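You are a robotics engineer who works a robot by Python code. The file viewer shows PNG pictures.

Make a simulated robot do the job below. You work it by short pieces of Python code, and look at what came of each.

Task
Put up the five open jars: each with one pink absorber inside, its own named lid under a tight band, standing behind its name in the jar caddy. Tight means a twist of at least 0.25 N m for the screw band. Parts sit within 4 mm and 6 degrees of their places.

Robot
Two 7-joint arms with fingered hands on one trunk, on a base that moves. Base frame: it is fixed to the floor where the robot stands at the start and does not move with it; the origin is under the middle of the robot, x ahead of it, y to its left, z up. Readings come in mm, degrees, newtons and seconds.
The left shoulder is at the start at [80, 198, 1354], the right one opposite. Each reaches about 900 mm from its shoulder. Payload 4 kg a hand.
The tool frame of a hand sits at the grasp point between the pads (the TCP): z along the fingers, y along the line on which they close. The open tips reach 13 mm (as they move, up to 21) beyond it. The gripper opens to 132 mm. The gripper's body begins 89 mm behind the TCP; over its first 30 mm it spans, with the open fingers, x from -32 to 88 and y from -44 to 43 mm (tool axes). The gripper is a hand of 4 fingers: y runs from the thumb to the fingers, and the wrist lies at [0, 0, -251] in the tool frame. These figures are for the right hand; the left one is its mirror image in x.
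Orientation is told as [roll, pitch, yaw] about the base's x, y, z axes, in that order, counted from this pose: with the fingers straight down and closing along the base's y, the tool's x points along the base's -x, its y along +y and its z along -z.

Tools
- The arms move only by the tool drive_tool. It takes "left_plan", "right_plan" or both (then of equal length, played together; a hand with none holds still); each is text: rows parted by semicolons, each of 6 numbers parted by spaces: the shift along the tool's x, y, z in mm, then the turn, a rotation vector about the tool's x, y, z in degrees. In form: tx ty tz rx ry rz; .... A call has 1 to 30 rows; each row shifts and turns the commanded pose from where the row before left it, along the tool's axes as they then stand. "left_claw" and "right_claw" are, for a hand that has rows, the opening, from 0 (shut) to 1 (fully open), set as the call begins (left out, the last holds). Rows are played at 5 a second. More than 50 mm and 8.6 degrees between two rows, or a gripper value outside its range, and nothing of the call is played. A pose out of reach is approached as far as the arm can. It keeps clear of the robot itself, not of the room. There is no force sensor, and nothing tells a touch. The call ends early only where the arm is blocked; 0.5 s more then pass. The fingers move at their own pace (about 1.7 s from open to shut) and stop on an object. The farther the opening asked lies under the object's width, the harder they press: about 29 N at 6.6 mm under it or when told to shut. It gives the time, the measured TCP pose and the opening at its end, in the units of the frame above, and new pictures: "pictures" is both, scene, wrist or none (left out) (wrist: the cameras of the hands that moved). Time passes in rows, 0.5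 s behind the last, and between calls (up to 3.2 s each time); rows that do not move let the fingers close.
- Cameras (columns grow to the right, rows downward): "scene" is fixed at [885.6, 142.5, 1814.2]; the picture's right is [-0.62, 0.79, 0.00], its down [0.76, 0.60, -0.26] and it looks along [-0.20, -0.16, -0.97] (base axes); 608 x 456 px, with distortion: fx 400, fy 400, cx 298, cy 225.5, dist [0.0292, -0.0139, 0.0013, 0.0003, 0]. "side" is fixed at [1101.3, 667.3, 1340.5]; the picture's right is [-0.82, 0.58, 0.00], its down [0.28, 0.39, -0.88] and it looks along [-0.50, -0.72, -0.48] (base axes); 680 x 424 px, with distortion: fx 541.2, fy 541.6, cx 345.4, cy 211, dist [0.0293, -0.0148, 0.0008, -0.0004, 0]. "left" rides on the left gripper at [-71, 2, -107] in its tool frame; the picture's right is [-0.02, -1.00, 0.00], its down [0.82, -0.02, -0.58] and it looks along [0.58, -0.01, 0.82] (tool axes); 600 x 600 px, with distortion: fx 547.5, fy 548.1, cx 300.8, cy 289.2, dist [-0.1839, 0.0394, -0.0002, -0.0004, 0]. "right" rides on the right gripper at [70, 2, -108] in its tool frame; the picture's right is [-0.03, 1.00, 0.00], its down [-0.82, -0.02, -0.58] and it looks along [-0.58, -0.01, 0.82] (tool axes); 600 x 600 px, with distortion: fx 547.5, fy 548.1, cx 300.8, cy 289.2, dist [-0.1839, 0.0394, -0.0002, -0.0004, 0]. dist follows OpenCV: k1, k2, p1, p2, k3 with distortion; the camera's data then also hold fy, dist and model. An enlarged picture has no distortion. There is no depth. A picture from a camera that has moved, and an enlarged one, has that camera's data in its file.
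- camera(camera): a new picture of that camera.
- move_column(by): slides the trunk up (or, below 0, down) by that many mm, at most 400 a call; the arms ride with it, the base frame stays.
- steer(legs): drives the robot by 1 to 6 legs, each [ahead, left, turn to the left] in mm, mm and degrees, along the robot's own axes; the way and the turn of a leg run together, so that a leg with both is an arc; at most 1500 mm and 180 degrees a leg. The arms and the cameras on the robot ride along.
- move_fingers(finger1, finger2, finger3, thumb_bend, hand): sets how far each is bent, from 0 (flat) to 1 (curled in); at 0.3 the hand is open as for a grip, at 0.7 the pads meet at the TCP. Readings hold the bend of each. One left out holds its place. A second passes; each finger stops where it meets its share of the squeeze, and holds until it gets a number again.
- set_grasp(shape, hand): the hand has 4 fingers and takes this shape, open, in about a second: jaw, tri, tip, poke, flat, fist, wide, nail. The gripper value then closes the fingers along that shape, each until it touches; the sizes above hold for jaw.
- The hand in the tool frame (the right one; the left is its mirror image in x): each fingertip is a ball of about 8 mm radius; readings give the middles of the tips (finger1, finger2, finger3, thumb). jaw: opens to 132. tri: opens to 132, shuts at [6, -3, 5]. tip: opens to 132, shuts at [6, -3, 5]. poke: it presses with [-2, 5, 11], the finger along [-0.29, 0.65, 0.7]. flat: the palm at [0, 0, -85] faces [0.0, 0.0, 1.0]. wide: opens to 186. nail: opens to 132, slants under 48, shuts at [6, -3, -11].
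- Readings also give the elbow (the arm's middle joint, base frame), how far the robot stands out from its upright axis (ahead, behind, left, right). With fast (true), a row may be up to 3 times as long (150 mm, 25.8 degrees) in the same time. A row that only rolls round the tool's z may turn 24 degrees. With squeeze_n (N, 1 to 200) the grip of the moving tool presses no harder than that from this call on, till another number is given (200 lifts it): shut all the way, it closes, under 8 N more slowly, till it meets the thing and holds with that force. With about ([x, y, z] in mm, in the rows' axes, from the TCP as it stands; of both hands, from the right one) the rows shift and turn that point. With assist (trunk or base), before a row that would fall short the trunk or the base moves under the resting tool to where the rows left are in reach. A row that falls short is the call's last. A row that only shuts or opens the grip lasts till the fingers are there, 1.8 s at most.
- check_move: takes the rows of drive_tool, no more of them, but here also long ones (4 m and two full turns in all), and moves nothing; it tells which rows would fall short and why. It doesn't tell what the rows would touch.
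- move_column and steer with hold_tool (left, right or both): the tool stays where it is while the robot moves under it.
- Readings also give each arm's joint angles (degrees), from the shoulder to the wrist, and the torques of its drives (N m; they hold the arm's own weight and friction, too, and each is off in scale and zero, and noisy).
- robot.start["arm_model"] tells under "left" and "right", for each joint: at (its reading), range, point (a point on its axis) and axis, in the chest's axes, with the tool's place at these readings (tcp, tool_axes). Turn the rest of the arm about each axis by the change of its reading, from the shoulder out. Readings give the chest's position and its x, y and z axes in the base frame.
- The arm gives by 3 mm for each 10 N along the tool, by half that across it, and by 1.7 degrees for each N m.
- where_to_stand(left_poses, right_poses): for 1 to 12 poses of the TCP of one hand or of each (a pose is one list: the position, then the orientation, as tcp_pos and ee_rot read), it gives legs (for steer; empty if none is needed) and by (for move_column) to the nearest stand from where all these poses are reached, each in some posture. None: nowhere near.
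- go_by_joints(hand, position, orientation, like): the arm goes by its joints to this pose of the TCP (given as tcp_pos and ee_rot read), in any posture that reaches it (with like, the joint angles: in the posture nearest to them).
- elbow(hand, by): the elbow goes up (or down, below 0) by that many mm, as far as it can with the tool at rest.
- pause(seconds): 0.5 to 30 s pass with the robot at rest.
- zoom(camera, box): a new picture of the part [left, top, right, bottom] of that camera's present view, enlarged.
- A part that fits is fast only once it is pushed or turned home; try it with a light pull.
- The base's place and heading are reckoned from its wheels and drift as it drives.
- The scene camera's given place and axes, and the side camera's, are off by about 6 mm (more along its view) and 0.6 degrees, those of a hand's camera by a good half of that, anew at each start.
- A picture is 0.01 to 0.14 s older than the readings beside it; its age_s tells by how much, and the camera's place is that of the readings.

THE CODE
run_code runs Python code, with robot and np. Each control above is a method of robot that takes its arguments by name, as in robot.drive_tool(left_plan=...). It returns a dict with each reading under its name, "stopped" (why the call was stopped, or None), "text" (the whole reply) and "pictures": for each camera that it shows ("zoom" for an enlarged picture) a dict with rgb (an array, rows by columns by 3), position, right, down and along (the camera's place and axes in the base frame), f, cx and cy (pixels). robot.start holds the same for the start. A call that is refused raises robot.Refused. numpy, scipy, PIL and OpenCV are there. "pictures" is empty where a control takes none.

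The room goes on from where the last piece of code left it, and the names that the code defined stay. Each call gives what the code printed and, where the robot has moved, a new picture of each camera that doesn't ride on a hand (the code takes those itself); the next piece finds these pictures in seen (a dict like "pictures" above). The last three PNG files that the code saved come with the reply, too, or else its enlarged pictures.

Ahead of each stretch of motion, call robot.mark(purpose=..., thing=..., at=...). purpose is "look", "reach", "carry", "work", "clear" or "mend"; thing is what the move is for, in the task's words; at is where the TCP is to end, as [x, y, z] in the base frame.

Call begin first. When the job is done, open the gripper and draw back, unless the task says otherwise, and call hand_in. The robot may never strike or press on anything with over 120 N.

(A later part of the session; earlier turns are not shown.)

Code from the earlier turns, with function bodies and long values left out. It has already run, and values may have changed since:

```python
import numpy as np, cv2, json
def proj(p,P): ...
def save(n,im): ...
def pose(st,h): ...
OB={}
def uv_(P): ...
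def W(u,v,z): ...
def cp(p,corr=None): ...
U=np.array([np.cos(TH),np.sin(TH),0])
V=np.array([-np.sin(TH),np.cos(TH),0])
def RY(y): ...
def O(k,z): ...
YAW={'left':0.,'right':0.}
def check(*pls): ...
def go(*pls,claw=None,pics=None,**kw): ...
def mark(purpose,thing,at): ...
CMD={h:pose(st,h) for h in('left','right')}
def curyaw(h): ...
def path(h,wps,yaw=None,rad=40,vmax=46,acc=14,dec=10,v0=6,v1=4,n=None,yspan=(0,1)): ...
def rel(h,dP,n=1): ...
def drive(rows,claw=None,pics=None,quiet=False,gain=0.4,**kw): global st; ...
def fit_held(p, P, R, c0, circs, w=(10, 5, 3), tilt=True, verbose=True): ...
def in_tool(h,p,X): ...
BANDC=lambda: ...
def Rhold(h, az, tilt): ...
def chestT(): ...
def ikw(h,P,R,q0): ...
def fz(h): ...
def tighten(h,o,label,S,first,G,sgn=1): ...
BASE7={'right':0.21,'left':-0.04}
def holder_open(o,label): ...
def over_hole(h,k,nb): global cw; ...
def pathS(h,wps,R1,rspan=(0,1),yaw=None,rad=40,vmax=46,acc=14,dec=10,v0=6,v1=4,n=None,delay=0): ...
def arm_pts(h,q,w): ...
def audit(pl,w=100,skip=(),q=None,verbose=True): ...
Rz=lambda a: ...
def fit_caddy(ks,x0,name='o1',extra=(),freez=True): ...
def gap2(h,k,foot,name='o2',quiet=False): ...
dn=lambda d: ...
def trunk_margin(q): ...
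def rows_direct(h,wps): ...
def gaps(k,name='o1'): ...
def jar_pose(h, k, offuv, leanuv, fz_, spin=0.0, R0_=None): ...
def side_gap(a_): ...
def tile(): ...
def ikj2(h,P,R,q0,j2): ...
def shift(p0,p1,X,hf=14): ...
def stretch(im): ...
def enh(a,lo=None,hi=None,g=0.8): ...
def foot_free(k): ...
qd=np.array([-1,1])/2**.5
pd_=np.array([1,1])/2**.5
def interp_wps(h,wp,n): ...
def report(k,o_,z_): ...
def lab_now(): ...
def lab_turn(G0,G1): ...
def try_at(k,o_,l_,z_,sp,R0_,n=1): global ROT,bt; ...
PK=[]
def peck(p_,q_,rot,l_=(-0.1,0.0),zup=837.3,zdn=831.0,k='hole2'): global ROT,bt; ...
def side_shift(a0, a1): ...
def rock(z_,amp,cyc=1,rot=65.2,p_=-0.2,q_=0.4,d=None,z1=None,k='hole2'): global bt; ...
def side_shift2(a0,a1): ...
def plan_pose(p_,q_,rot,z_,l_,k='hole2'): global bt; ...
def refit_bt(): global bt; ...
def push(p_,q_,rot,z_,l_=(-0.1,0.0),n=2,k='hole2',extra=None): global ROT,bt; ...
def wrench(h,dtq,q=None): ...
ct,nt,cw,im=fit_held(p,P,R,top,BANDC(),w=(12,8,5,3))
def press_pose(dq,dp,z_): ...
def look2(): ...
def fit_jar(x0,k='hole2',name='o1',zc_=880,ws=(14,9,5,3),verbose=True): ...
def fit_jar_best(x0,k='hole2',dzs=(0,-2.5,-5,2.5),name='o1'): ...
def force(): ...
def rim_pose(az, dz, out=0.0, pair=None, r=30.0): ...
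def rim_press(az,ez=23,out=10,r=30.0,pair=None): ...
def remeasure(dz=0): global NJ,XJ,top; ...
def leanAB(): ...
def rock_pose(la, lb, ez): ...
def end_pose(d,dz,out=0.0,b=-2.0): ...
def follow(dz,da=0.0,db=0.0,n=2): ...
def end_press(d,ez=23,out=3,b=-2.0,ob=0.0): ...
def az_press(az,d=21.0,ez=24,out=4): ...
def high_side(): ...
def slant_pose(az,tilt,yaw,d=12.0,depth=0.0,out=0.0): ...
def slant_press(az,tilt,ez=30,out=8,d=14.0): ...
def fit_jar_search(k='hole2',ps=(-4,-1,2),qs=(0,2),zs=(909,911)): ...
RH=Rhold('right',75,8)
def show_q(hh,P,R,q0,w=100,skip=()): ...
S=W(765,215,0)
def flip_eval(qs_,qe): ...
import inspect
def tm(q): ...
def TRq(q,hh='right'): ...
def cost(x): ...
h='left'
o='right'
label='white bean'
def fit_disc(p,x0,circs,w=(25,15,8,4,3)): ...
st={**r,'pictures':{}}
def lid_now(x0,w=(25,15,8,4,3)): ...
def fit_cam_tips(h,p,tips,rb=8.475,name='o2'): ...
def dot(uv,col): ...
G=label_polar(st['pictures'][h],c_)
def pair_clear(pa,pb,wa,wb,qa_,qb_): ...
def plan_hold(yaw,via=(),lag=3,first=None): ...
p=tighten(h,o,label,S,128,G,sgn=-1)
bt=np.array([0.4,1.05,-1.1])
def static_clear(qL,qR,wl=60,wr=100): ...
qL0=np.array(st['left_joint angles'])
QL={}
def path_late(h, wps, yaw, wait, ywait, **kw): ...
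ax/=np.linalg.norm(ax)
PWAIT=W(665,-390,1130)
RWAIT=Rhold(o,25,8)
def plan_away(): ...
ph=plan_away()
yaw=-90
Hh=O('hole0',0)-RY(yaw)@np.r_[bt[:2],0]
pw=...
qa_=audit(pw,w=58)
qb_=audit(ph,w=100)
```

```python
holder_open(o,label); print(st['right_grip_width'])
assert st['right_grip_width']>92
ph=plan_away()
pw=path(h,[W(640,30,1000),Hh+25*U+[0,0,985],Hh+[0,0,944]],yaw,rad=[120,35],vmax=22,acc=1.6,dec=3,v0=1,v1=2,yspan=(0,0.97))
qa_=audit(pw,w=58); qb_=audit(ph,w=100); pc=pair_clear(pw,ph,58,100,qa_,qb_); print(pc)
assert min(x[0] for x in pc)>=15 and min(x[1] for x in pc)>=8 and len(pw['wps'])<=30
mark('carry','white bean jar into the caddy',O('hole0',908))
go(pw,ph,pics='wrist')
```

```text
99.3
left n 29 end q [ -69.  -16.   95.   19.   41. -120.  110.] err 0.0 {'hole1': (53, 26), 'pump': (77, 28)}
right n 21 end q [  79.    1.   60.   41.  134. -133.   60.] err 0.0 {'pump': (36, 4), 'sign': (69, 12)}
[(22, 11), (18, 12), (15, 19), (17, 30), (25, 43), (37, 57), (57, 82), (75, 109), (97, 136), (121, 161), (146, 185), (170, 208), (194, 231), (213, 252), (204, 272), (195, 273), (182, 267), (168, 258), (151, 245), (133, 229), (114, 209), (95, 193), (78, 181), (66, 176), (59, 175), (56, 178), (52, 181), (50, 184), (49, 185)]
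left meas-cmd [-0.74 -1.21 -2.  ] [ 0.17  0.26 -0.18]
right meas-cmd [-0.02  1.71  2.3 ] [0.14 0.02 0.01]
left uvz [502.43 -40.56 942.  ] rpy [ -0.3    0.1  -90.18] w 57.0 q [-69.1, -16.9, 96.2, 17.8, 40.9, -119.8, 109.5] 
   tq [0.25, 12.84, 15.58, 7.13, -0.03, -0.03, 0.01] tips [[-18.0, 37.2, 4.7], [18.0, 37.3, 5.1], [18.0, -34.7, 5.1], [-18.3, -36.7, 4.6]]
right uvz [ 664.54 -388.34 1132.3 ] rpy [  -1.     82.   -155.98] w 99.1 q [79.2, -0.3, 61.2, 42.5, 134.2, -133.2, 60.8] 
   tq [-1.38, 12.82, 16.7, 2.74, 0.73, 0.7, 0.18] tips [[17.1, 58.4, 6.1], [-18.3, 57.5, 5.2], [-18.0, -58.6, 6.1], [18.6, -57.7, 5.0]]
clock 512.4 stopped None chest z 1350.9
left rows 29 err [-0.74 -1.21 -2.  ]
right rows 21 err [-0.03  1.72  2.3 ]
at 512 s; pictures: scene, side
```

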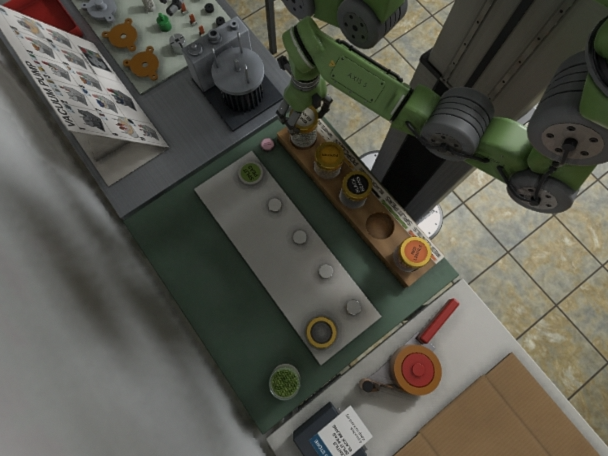

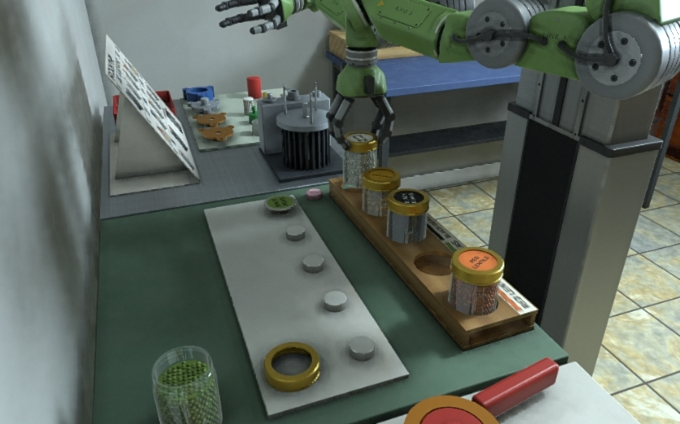

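```python
d,fzv=over_hole(h,'hole0',())
print('d (UV)',uv_(d),'foot',fzv,'band centre - hole0 UV',uv_(cw[:2]-OB['hole0']))
a_,b_=gaps('hole0','o2')
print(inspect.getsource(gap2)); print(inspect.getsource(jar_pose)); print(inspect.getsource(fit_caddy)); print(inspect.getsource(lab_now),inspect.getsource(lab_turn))
```

```text
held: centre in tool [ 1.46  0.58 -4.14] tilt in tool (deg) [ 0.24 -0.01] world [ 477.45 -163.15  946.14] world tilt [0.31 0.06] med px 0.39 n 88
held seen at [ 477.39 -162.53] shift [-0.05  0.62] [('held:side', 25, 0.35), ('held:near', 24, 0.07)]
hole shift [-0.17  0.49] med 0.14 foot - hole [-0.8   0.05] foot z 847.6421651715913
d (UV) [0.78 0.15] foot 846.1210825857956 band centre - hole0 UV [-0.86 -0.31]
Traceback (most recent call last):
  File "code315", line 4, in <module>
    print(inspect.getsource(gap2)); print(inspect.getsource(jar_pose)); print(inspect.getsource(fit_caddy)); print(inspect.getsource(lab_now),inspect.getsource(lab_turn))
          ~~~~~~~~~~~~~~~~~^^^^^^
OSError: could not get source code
at 512 s; pictures: o1.png, o2.png
```

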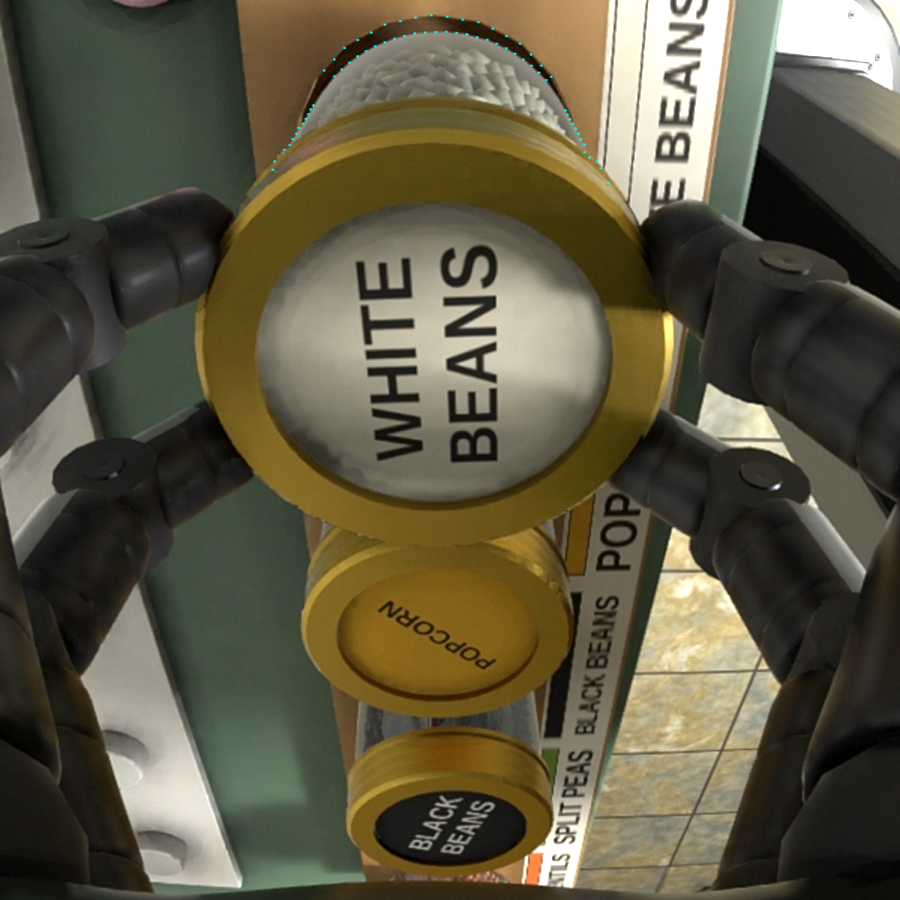

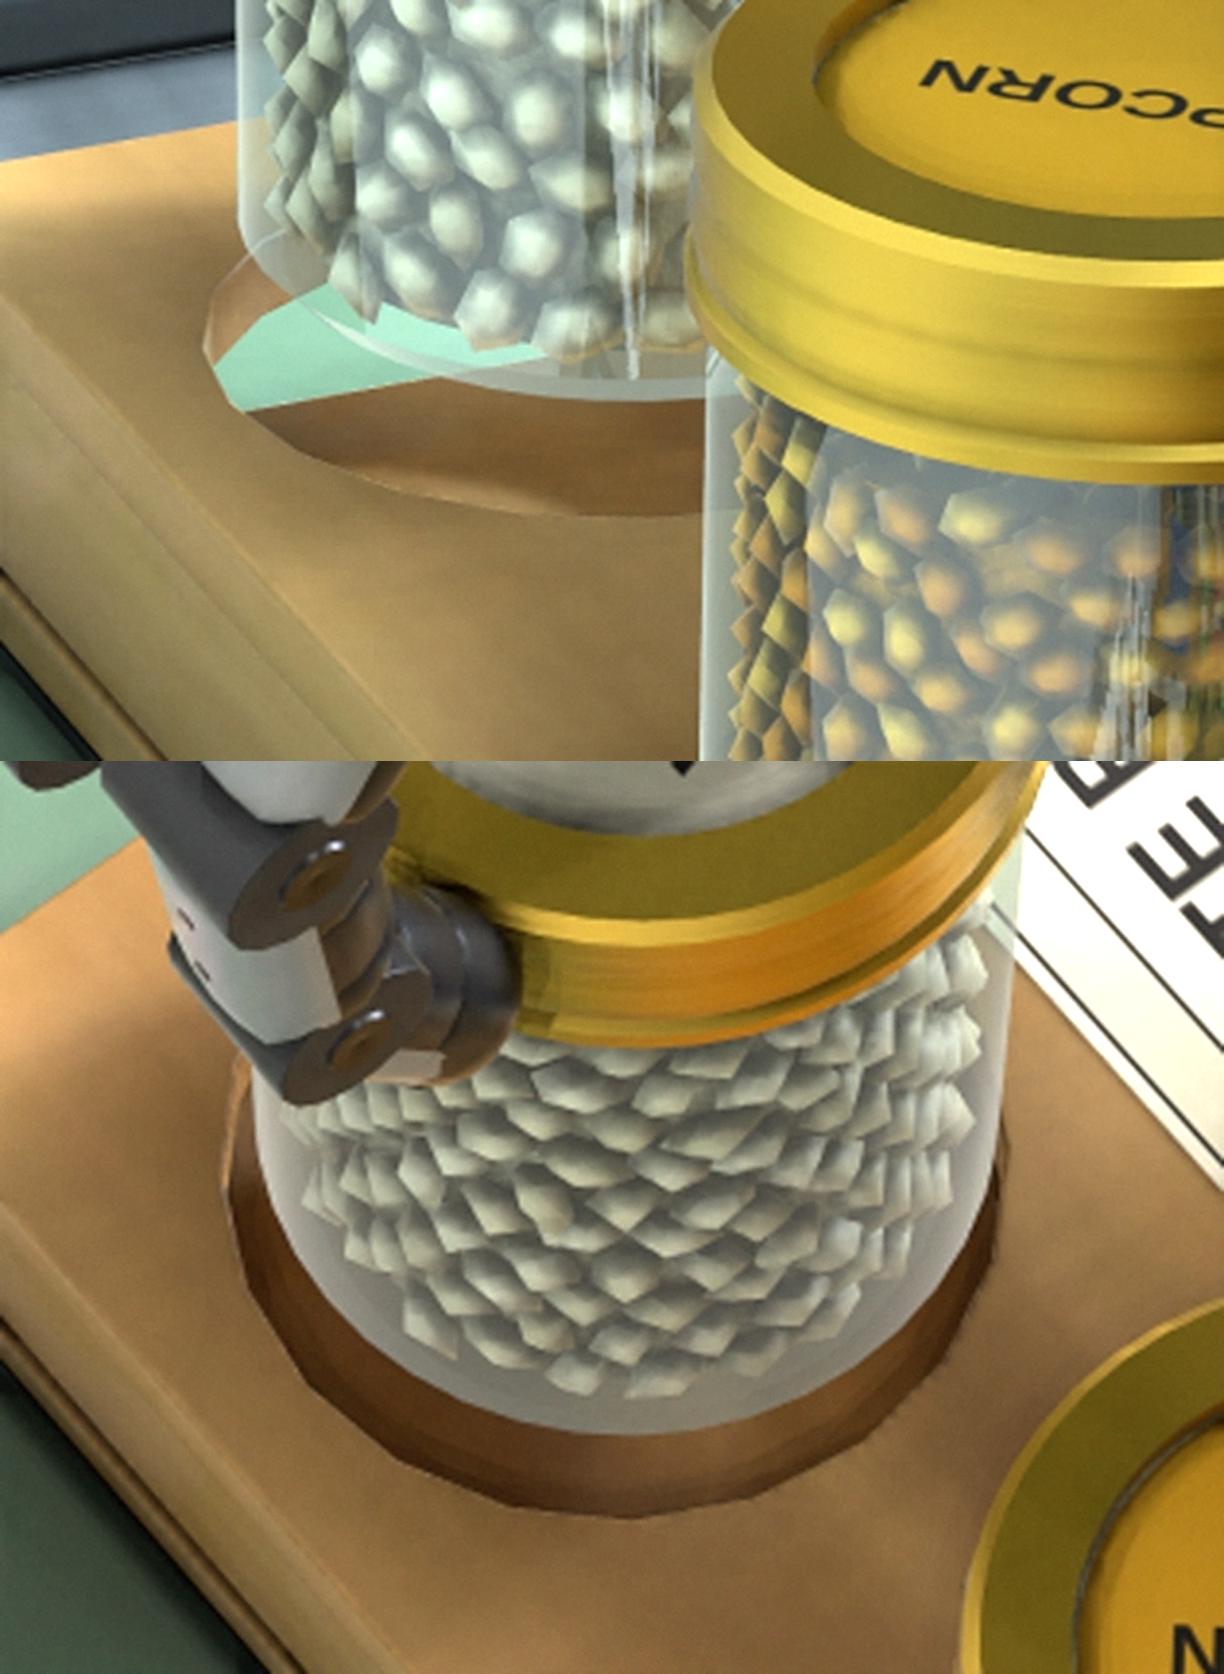

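```python
z0=fz(h); tq0=np.array(st[h+'_joint torques']); print(z0)
P,R=pose(st,h); bt=in_tool(h,st['pictures'][h],cw); print(bt)
f0=P[2]-bt[2]-99; print('foot by arm',f0)
dz=831.3-845.3
rows=rel(h,[d[0],d[1],dz*0.25])+rel(h,[0,0,dz*0.3])+rel(h,[0,0,dz*0.25])+rel(h,[0,0,dz*0.2])
drive({h:rows},pics='wrist',gain=0)
print('give',round(fz(h)-z0,1),'dtq',np.array(st[h+'_joint torques'])-tq0)
a_,b_=gaps('hole0','o2')
p=st['pictures'][h]; save('o1',np.clip(cv2.resize(p['rgb'],None,fx=1.5,fy=1.5)*1.4,0,255).astype(np.uint8))
```

```text
-1.1999537748146167
[ 0.29  1.49 -1.54]
foot by arm 844.5424949423344
left meas-cmd [0.16 1.12 0.1 ] [ 0.17  0.04 -0.11]
left uvz [503.34 -38.47 929.3 ] rpy [ -0.2    0.2  -90.18] w 57.0 q [-69.0, -16.6, 92.5, 21.2, 40.9, -120.0, 109.5] 
   tq [-0.51, 12.41, 15.28, 7.59, 0.21, 0.21, -0.03] tips [[-18.0, 37.2, 4.7], [18.0, 37.3, 5.1], [18.0, -34.7, 5.1], [-18.3, -36.7, 4.6]]
clock 513.7 stopped None chest z 1347.6
give 1.3 dtq [-0.76 -0.43 -0.3   0.46  0.24  0.24 -0.04]
at 514 s; pictures: scene, side, o2.png, o1.png
```

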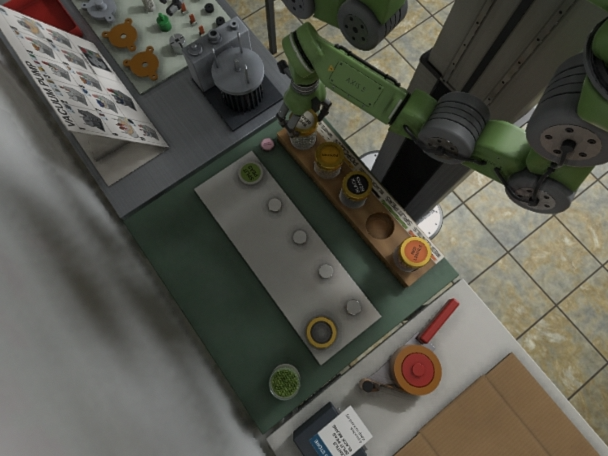

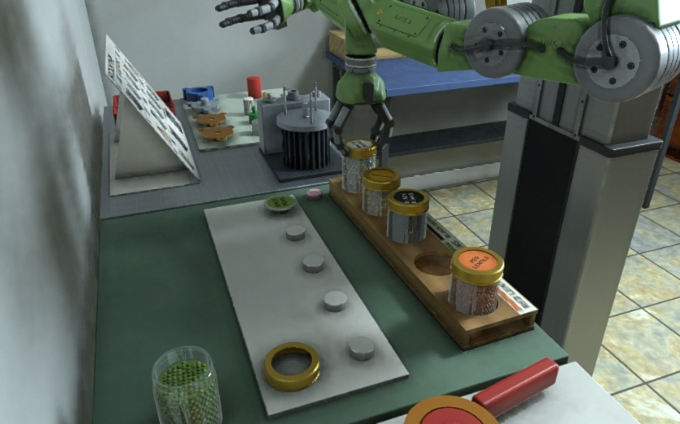

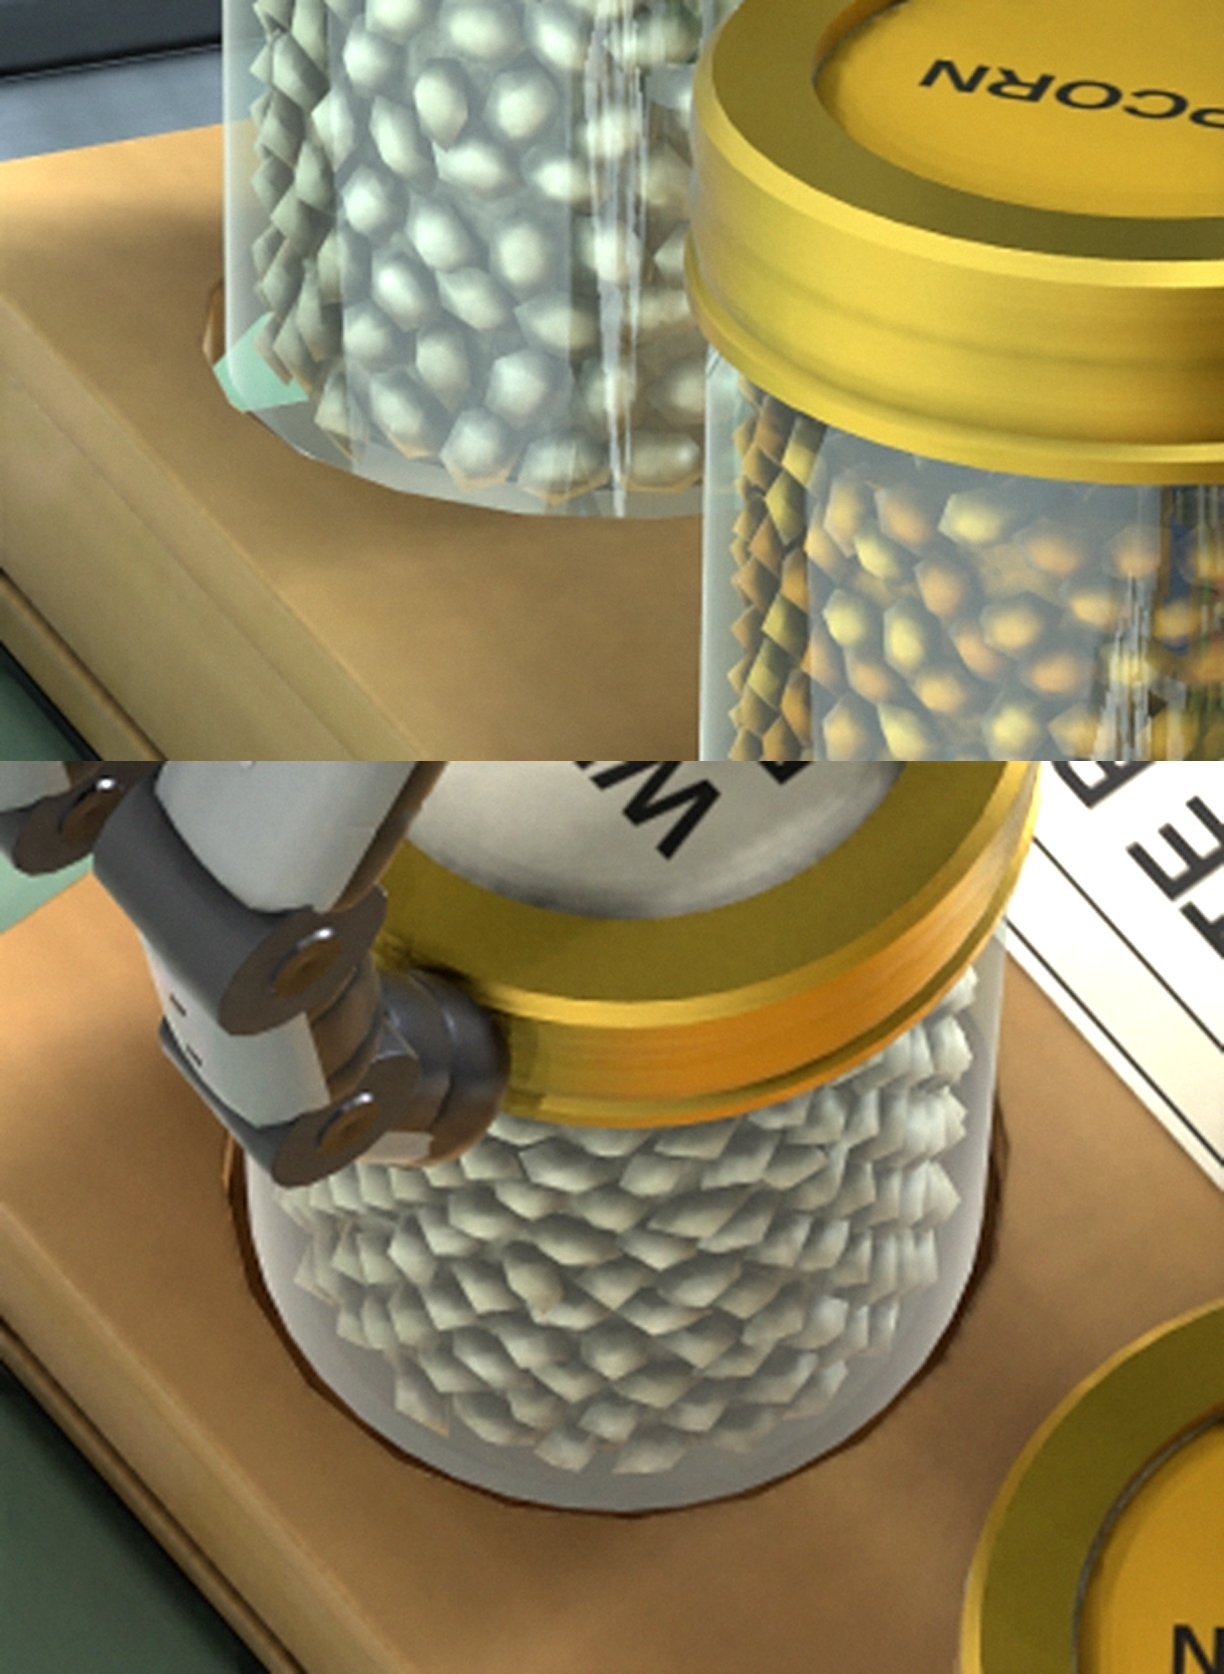

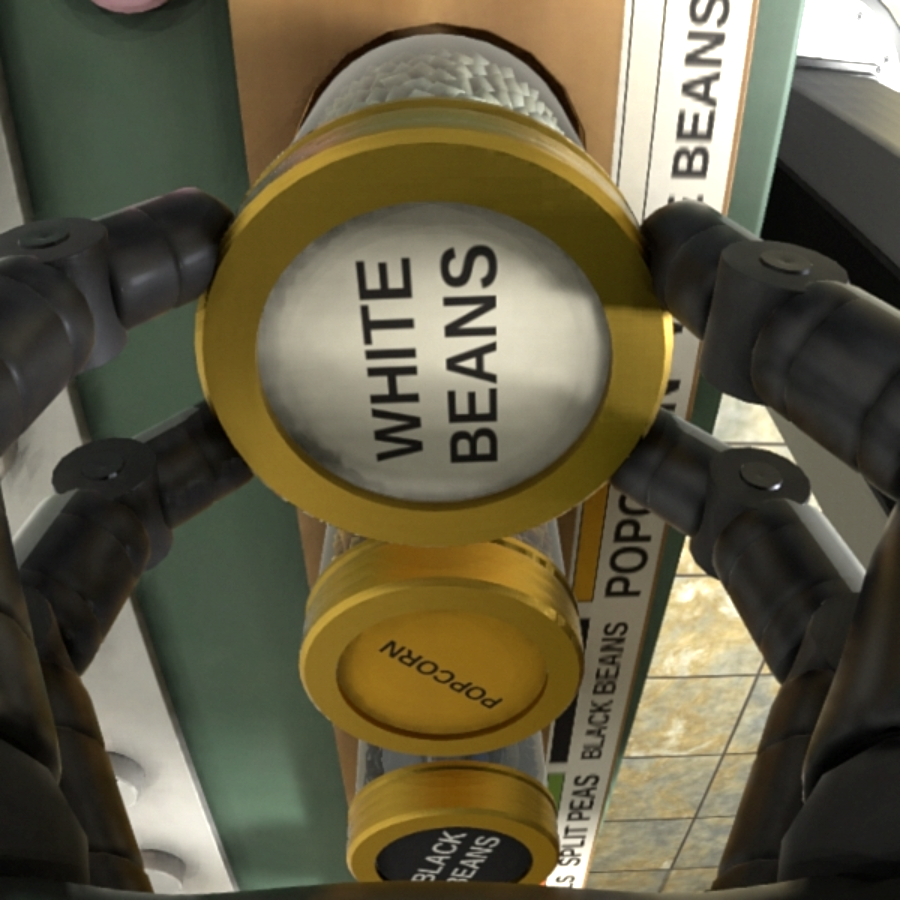

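```python
drive({h:rel(h,[0,0,-7],2)},pics='wrist',gain=0)
print('give',round(fz(h)-z0,1),'dtq',np.array(st[h+'_joint torques'])-tq0,'foot',pose(st,h)[0][2]+1.5-99)
```

```text
left meas-cmd [-1.14 -0.58  6.6 ] [-0.09 -0.2  -0.11]
left uvz [502.5  -40.44 928.8 ] rpy [  0.1    0.   -90.18] w 57.0 q [-69.1, -16.5, 92.0, 21.4, 40.5, -119.5, 109.2] 
   tq [0.07, 8.72, 10.22, 3.88, 0.14, 0.15, 0.01] tips [[-18.0, 37.2, 4.7], [17.1, 37.0, 4.0], [17.2, -35.3, 3.3], [-18.3, -36.7, 4.6]]
clock 514.6 stopped None chest z 1348.5
give 7.8 dtq [-0.18 -4.12 -5.36 -3.25  0.17  0.18  0.  ] foot 831.3
at 515 s; pictures: scene, side
```

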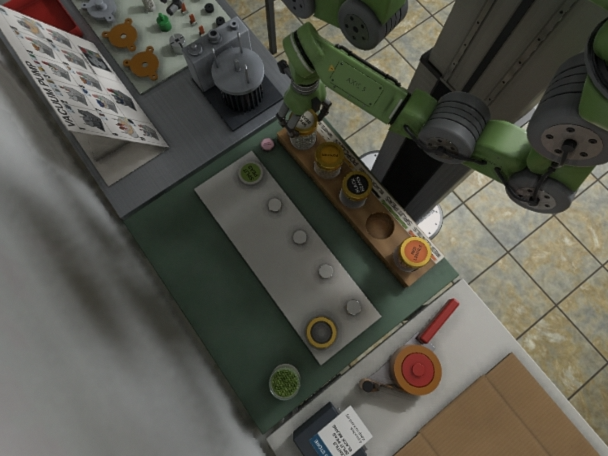

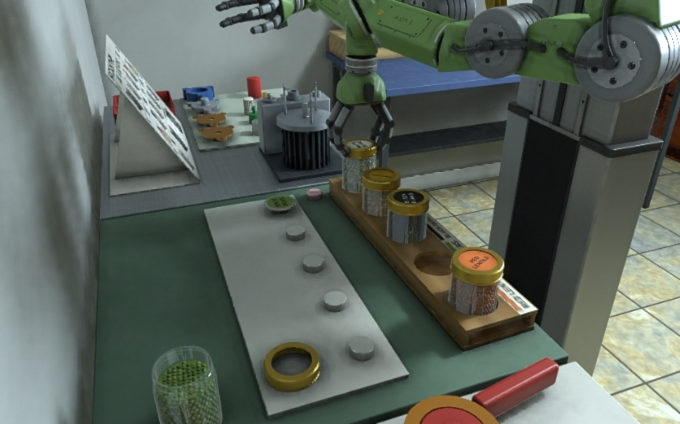

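```python
print(len(PK))
for x in PK: print(tuple(float(v) for v in x))
print(uv_(pd_) if len(pd_)==2 else pd_, pd_,qd)
p=st['pictures'][h]; save('o1',np.clip(cv2.resize(p['rgb'],None,fx=1.5,fy=1.5)*1.4,0,255).astype(np.uint8))
a_,b_=gaps('hole0','o2')
```

```text
19
(22.600000381469727, 0.55, -0.06, 833.2, 2.7)
(25.700000762939453, -0.16, 0.38, 834.8, 5.4)
(30.0, -0.44, 0.41, 835.0, 5.3)
(34.20000076293945, -1.1, 0.39, 834.5, 4.9)
(38.29999923706055, 0.17, 0.29, 833.9, 3.8)
(42.29999923706055, -0.27, 0.52, 832.3, 2.7)
(46.0, -1.19, 0.35, 834.3, 3.5)
(60.20000076293945, -0.26, 0.31, 834.4, 4.1)
(62.20000076293945, -0.64, 0.39, 834.7, 2.6)
(64.5999984741211, -0.31, 0.48, 832.7, 1.8)
(65.0, -0.22, 0.47, 832.1, 4.8)
(65.0, -0.21, 0.5, 832.2, 12.1)
(65.0, 0.09, -0.01, 831.3, 10.9)
(65.0, 0.06, 0.05, 831.4, 14.5)
(-148.39999389648438, -1.04, -0.45, 836.1, 3.0)
(66.4000015258789, -0.02, -0.84, 828.2, 2.4)
(62.20000076293945, -0.31, 0.33, 829.1, 3.5)
(64.0, -0.77, 0.08, 830.4, 15.3)
(63.70000076293945, -0.95, 0.17, 831.4, 2.9)
[0.51 0.86] [0.71 0.71] [-0.71  0.71]
at 515 s; pictures: o1.png, o2.png
```

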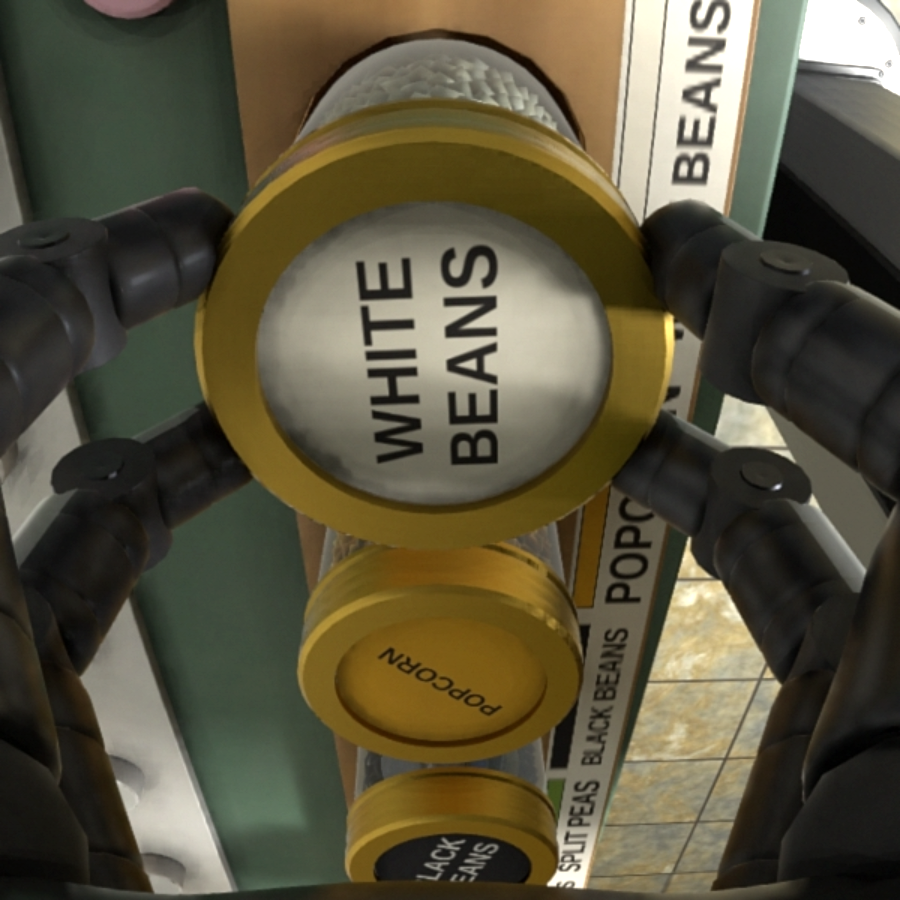

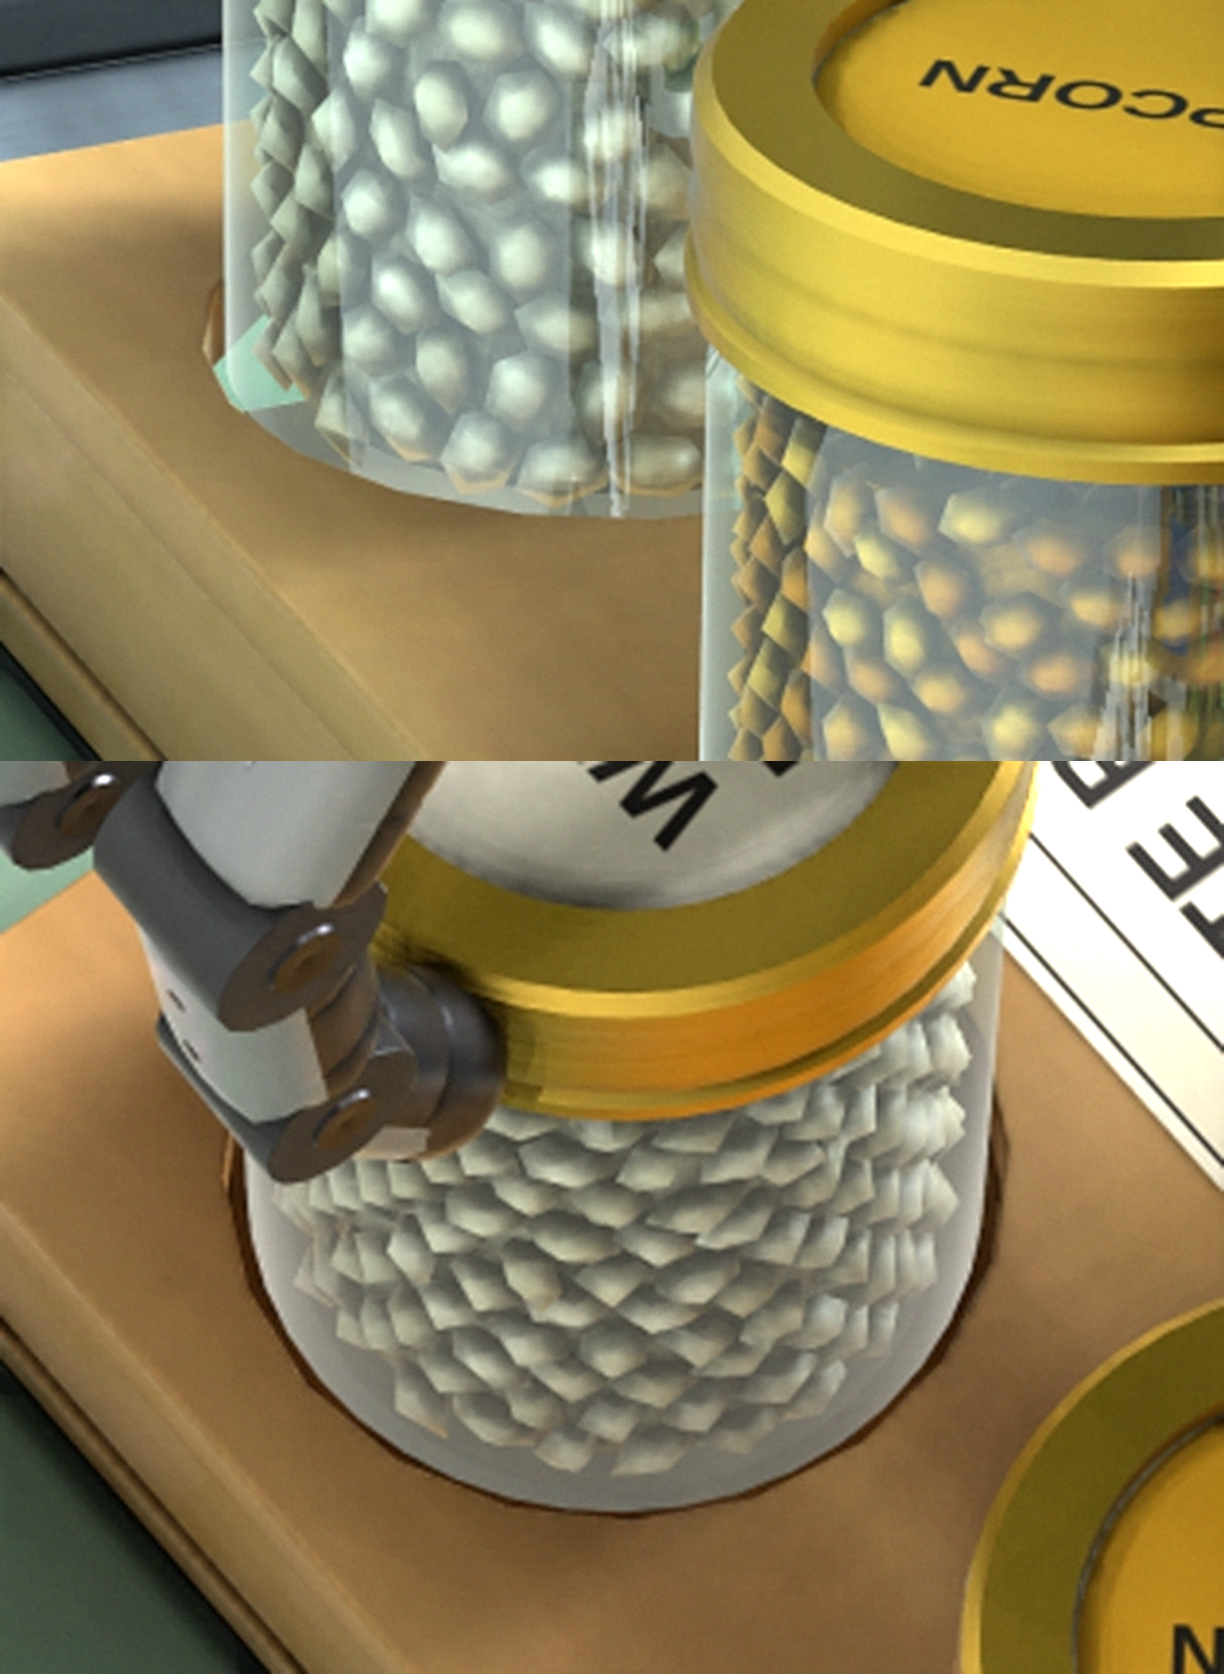

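```python
z0=-0.5; PK2=[]; ROT2=0.0
def free_foot(): return CMD[h][0][2]+z0-bt[2]-98.5
def peck2(da,zup=835.5,zdn=828.8,dxy=(0,0)):
    global ROT2
    P,R=CMD[h]; cj=P+R@np.r_[bt[:2],0]; up=max(0,zup-free_foot()); wps=[]
    if up>5: wps.append((P+[0,0,up*0.55],R))
    if up>0: wps.append((P+[0,0,up],R))
    n=max(1,int(np.ceil(abs(da)/8.4))); sh=dxy[0]*U+dxy[1]*V
    for i in range(n):
        Rr=Rz(da*(i+1)/n); wps.append((cj+Rr@(P-cj)+[0,0,up]+sh*(i+1)/n,Rr@R))
    P1,R1=wps[-1]; dn=zdn-(free_foot()+up); wps+=[(P1+[0,0,dn*0.6],R1),(P1+[0,0,dn],R1)]
    drive({h:rows_direct(h,wps)},pics='wrist',gain=0,quiet=True); assert not st['stopped']; YAW[h]+=da; ROT2+=da
    Pm=pose(st,h)[0]; dt=np.array(st[h+'_joint torques'])-tq0; f=Pm[2]-bt[2]-98.5; PK2.append((ROT2,round(f,1),round(-dt[2],1)))
    print('rot',ROT2,'foot %.1f give %.1f'%(f,fz(h)-z0),'dtq',dt.round(2),'meas-cmd UV',uv_(Pm-CMD[h][0]).round(1)); return -dt[2]<1.0 and f<zdn+1.5
mark('work','white bean jar, turned till it slips into its hole',O('hole0',908))
print(free_foot()); ok=peck2(4.0)
```

```text
824.7428625691381
rot 4.0 foot 833.2 give 4.4 dtq [ 0.27 -2.31 -2.46 -1.52 -0.23 -0.01 -0.1 ] meas-cmd UV [0.  0.1]
at 516 s; pictures: scene, side
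```

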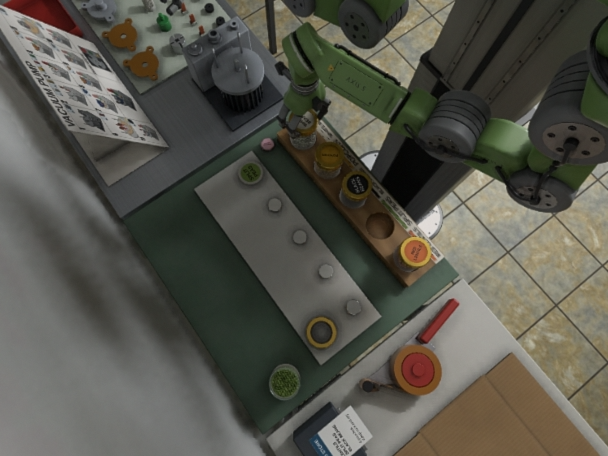

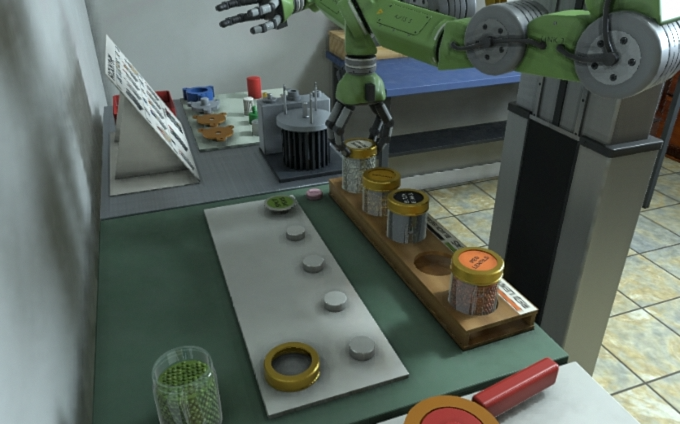

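```python
ok=peck2(-8.0); print(ok)
```

```text
rot -4.0 foot 833.2 give 4.4 dtq [ 0.82 -2.35 -3.25 -1.54 -0.28 -0.22  0.02] meas-cmd UV [-0.3  0.2]
False
at 518 s; pictures: scene, side
```

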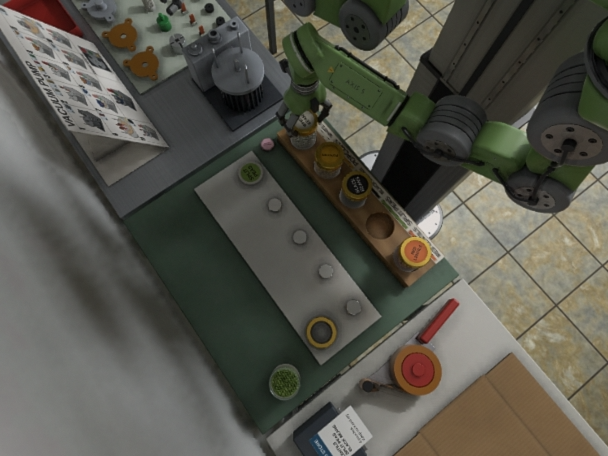

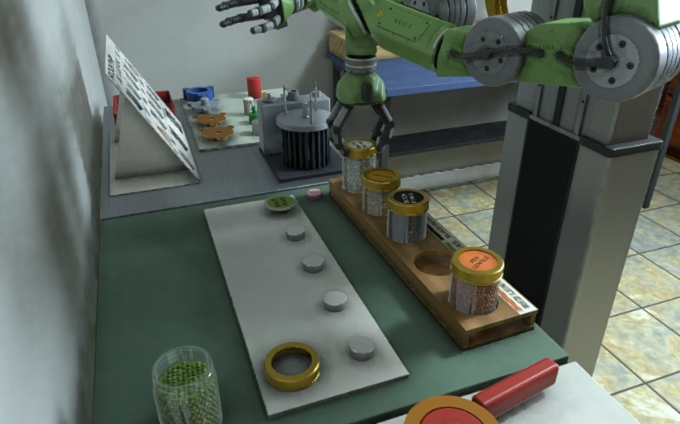

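```python
a_old,b_old=a_,b_
x,m=fit_jar(np.r_[OB['hole0'],931.5,0,0],'hole0','o1',zc_=895,ws=(9,5,3)); print('foot',x[2]-98.5)
a_,b_=gaps('hole0','o2')
g0=cv2.cvtColor(a_old['rgb'],cv2.COLOR_RGB2GRAY).astype(np.float32); g1=cv2.cvtColor(a_['rgb'],cv2.COLOR_RGB2GRAY).astype(np.float32)
for (x0,y0,x1,y1) in ((200,40,300,140),(200,140,300,240),(240,100,330,220)):
    r_=cv2.matchTemplate(g1,g0[y0:y1,x0:x1],cv2.TM_CCOEFF_NORMED); _,mx,_,loc=cv2.minMaxLoc(r_); print(round(mx,2),loc[0]-x0,loc[1]-y0)
print('px per mm z',proj(cp(a_),np.array([O('hole0',850),O('hole0',851)])))
p=st['pictures'][h]; P,R=pose(st,h); ct,nt,cw,im=fit_held(p,P,R,P+R@bt,BANDC(),w=(10,6,3)); print(in_tool(h,p,cw))
```

```text
band top z 932.5  top p,q -0.4 -0.3  at plate p,q 0.4 0.4 lean p,q -0.5 -0.5  med 0.25 n 224
foot 834.0131420498276
0.97 -9 -1
0.94 -9 -2
0.9 -10 -1
px per mm z [[341.2  117.39]
 [341.28 111.77]]
held: centre in tool [ 1.18  1.03 -1.86] tilt in tool (deg) [-0.12  0.08] world [ 478.86 -162.52  932.06] world tilt [ 0.04 -0.45] med px 0.28 n 92
[ 0.18  1.41 -1.82]
at 518 s; pictures: o1.png, o2.png
```

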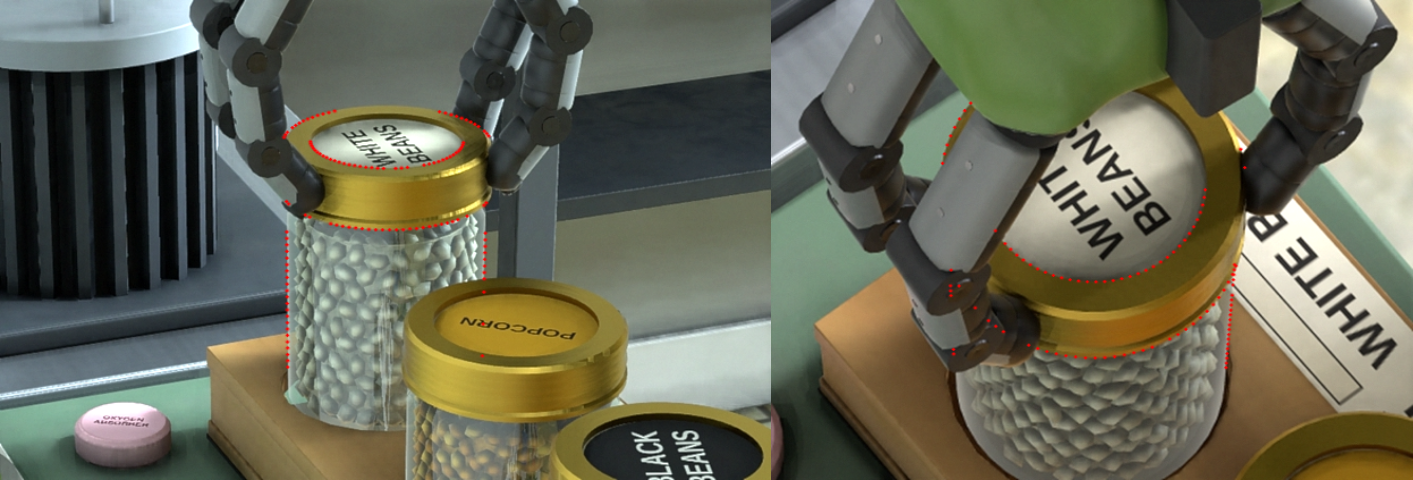

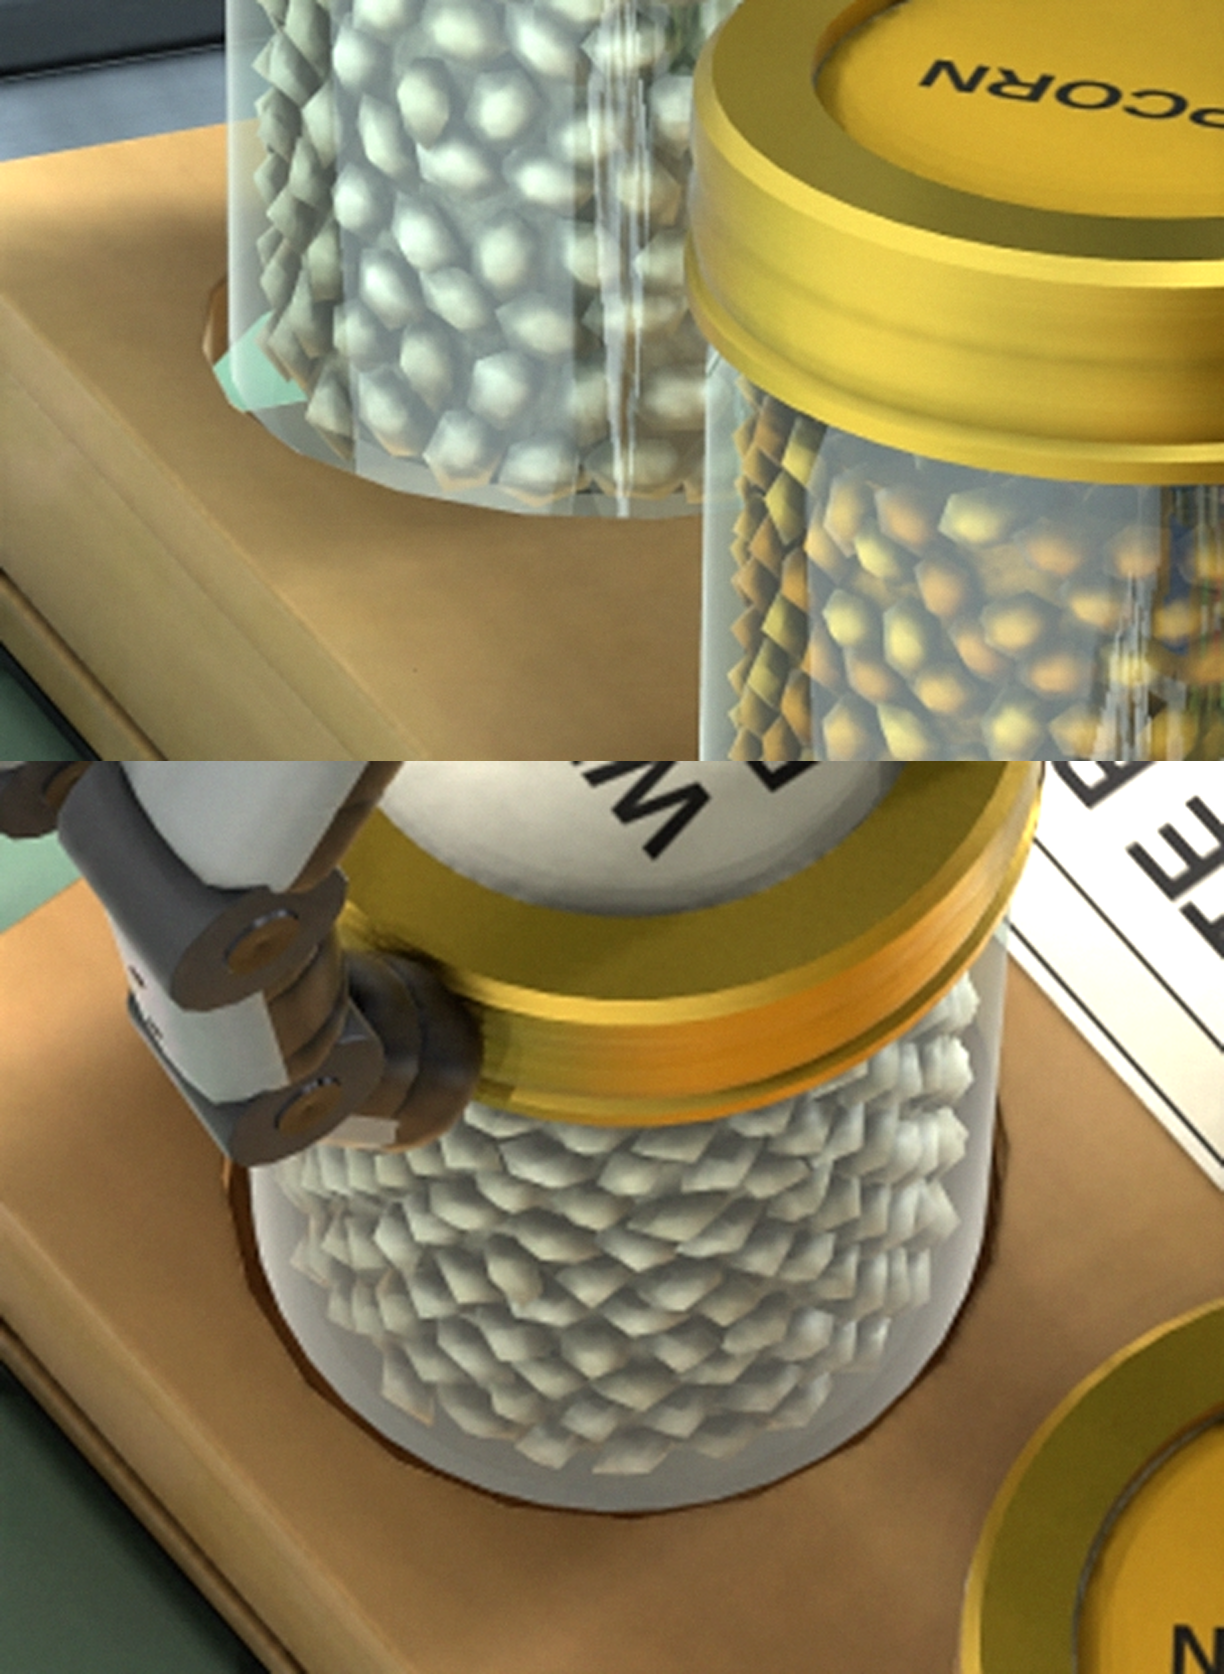

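```python
ok=peck2(-7.2); print(ok)
```

```text
rot -11.2 foot 831.8 give 3.0 dtq [-0.44 -2.57 -1.58 -0.94 -0.13 -0.14 -0.03] meas-cmd UV [-0.4 -0.5]
False
at 519 s; pictures: scene, side
```

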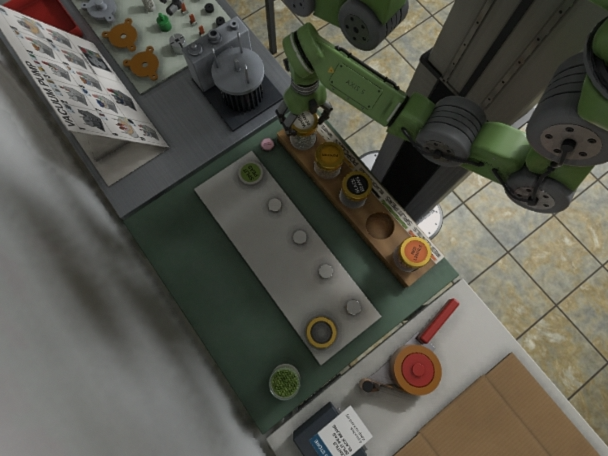

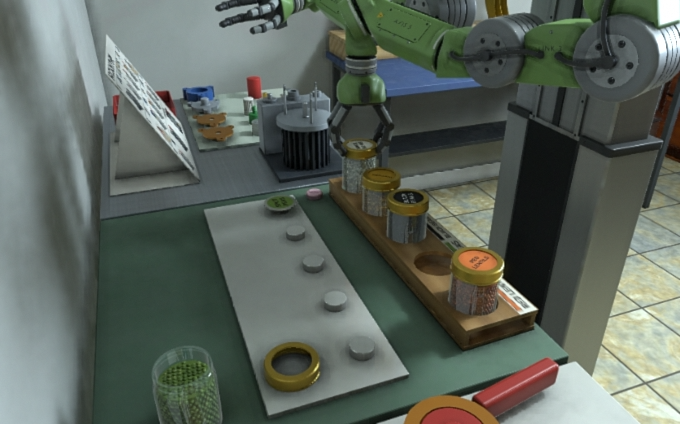

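```python
x,m=fit_jar(np.r_[OB['hole0'],931,0,0],'hole0',None,zc_=895,ws=(9,5,3)); print('foot',x[2]-98.5)
ok=peck2(-3.0,zup=834.5,zdn=827.5); print(ok)
x,m=fit_jar(np.r_[OB['hole0'],pose(st,h)[0][2]+2,0,0],'hole0','o1',zc_=895,ws=(9,5,3)); print('foot',x[2]-98.5)
```

```text
band top z 931.1  top p,q -0.4 -0.2  at plate p,q 0.3 -0.2 lean p,q -0.4 -0.0  med 0.29 n 233
foot 832.5964433743663
rot -14.2 foot 832.2 give 4.7 dtq [ 0.98 -2.54 -2.89 -2.23 -0.57 -0.35 -0.06] meas-cmd UV [-0.4 -0.5]
False
band top z 931.6  top p,q -0.4 -0.1  at plate p,q 0.4 0.6 lean p,q -0.5 -0.4  med 0.27 n 234
foot 833.1138571540484
at 521 s; pictures: scene, side, o1.png
```

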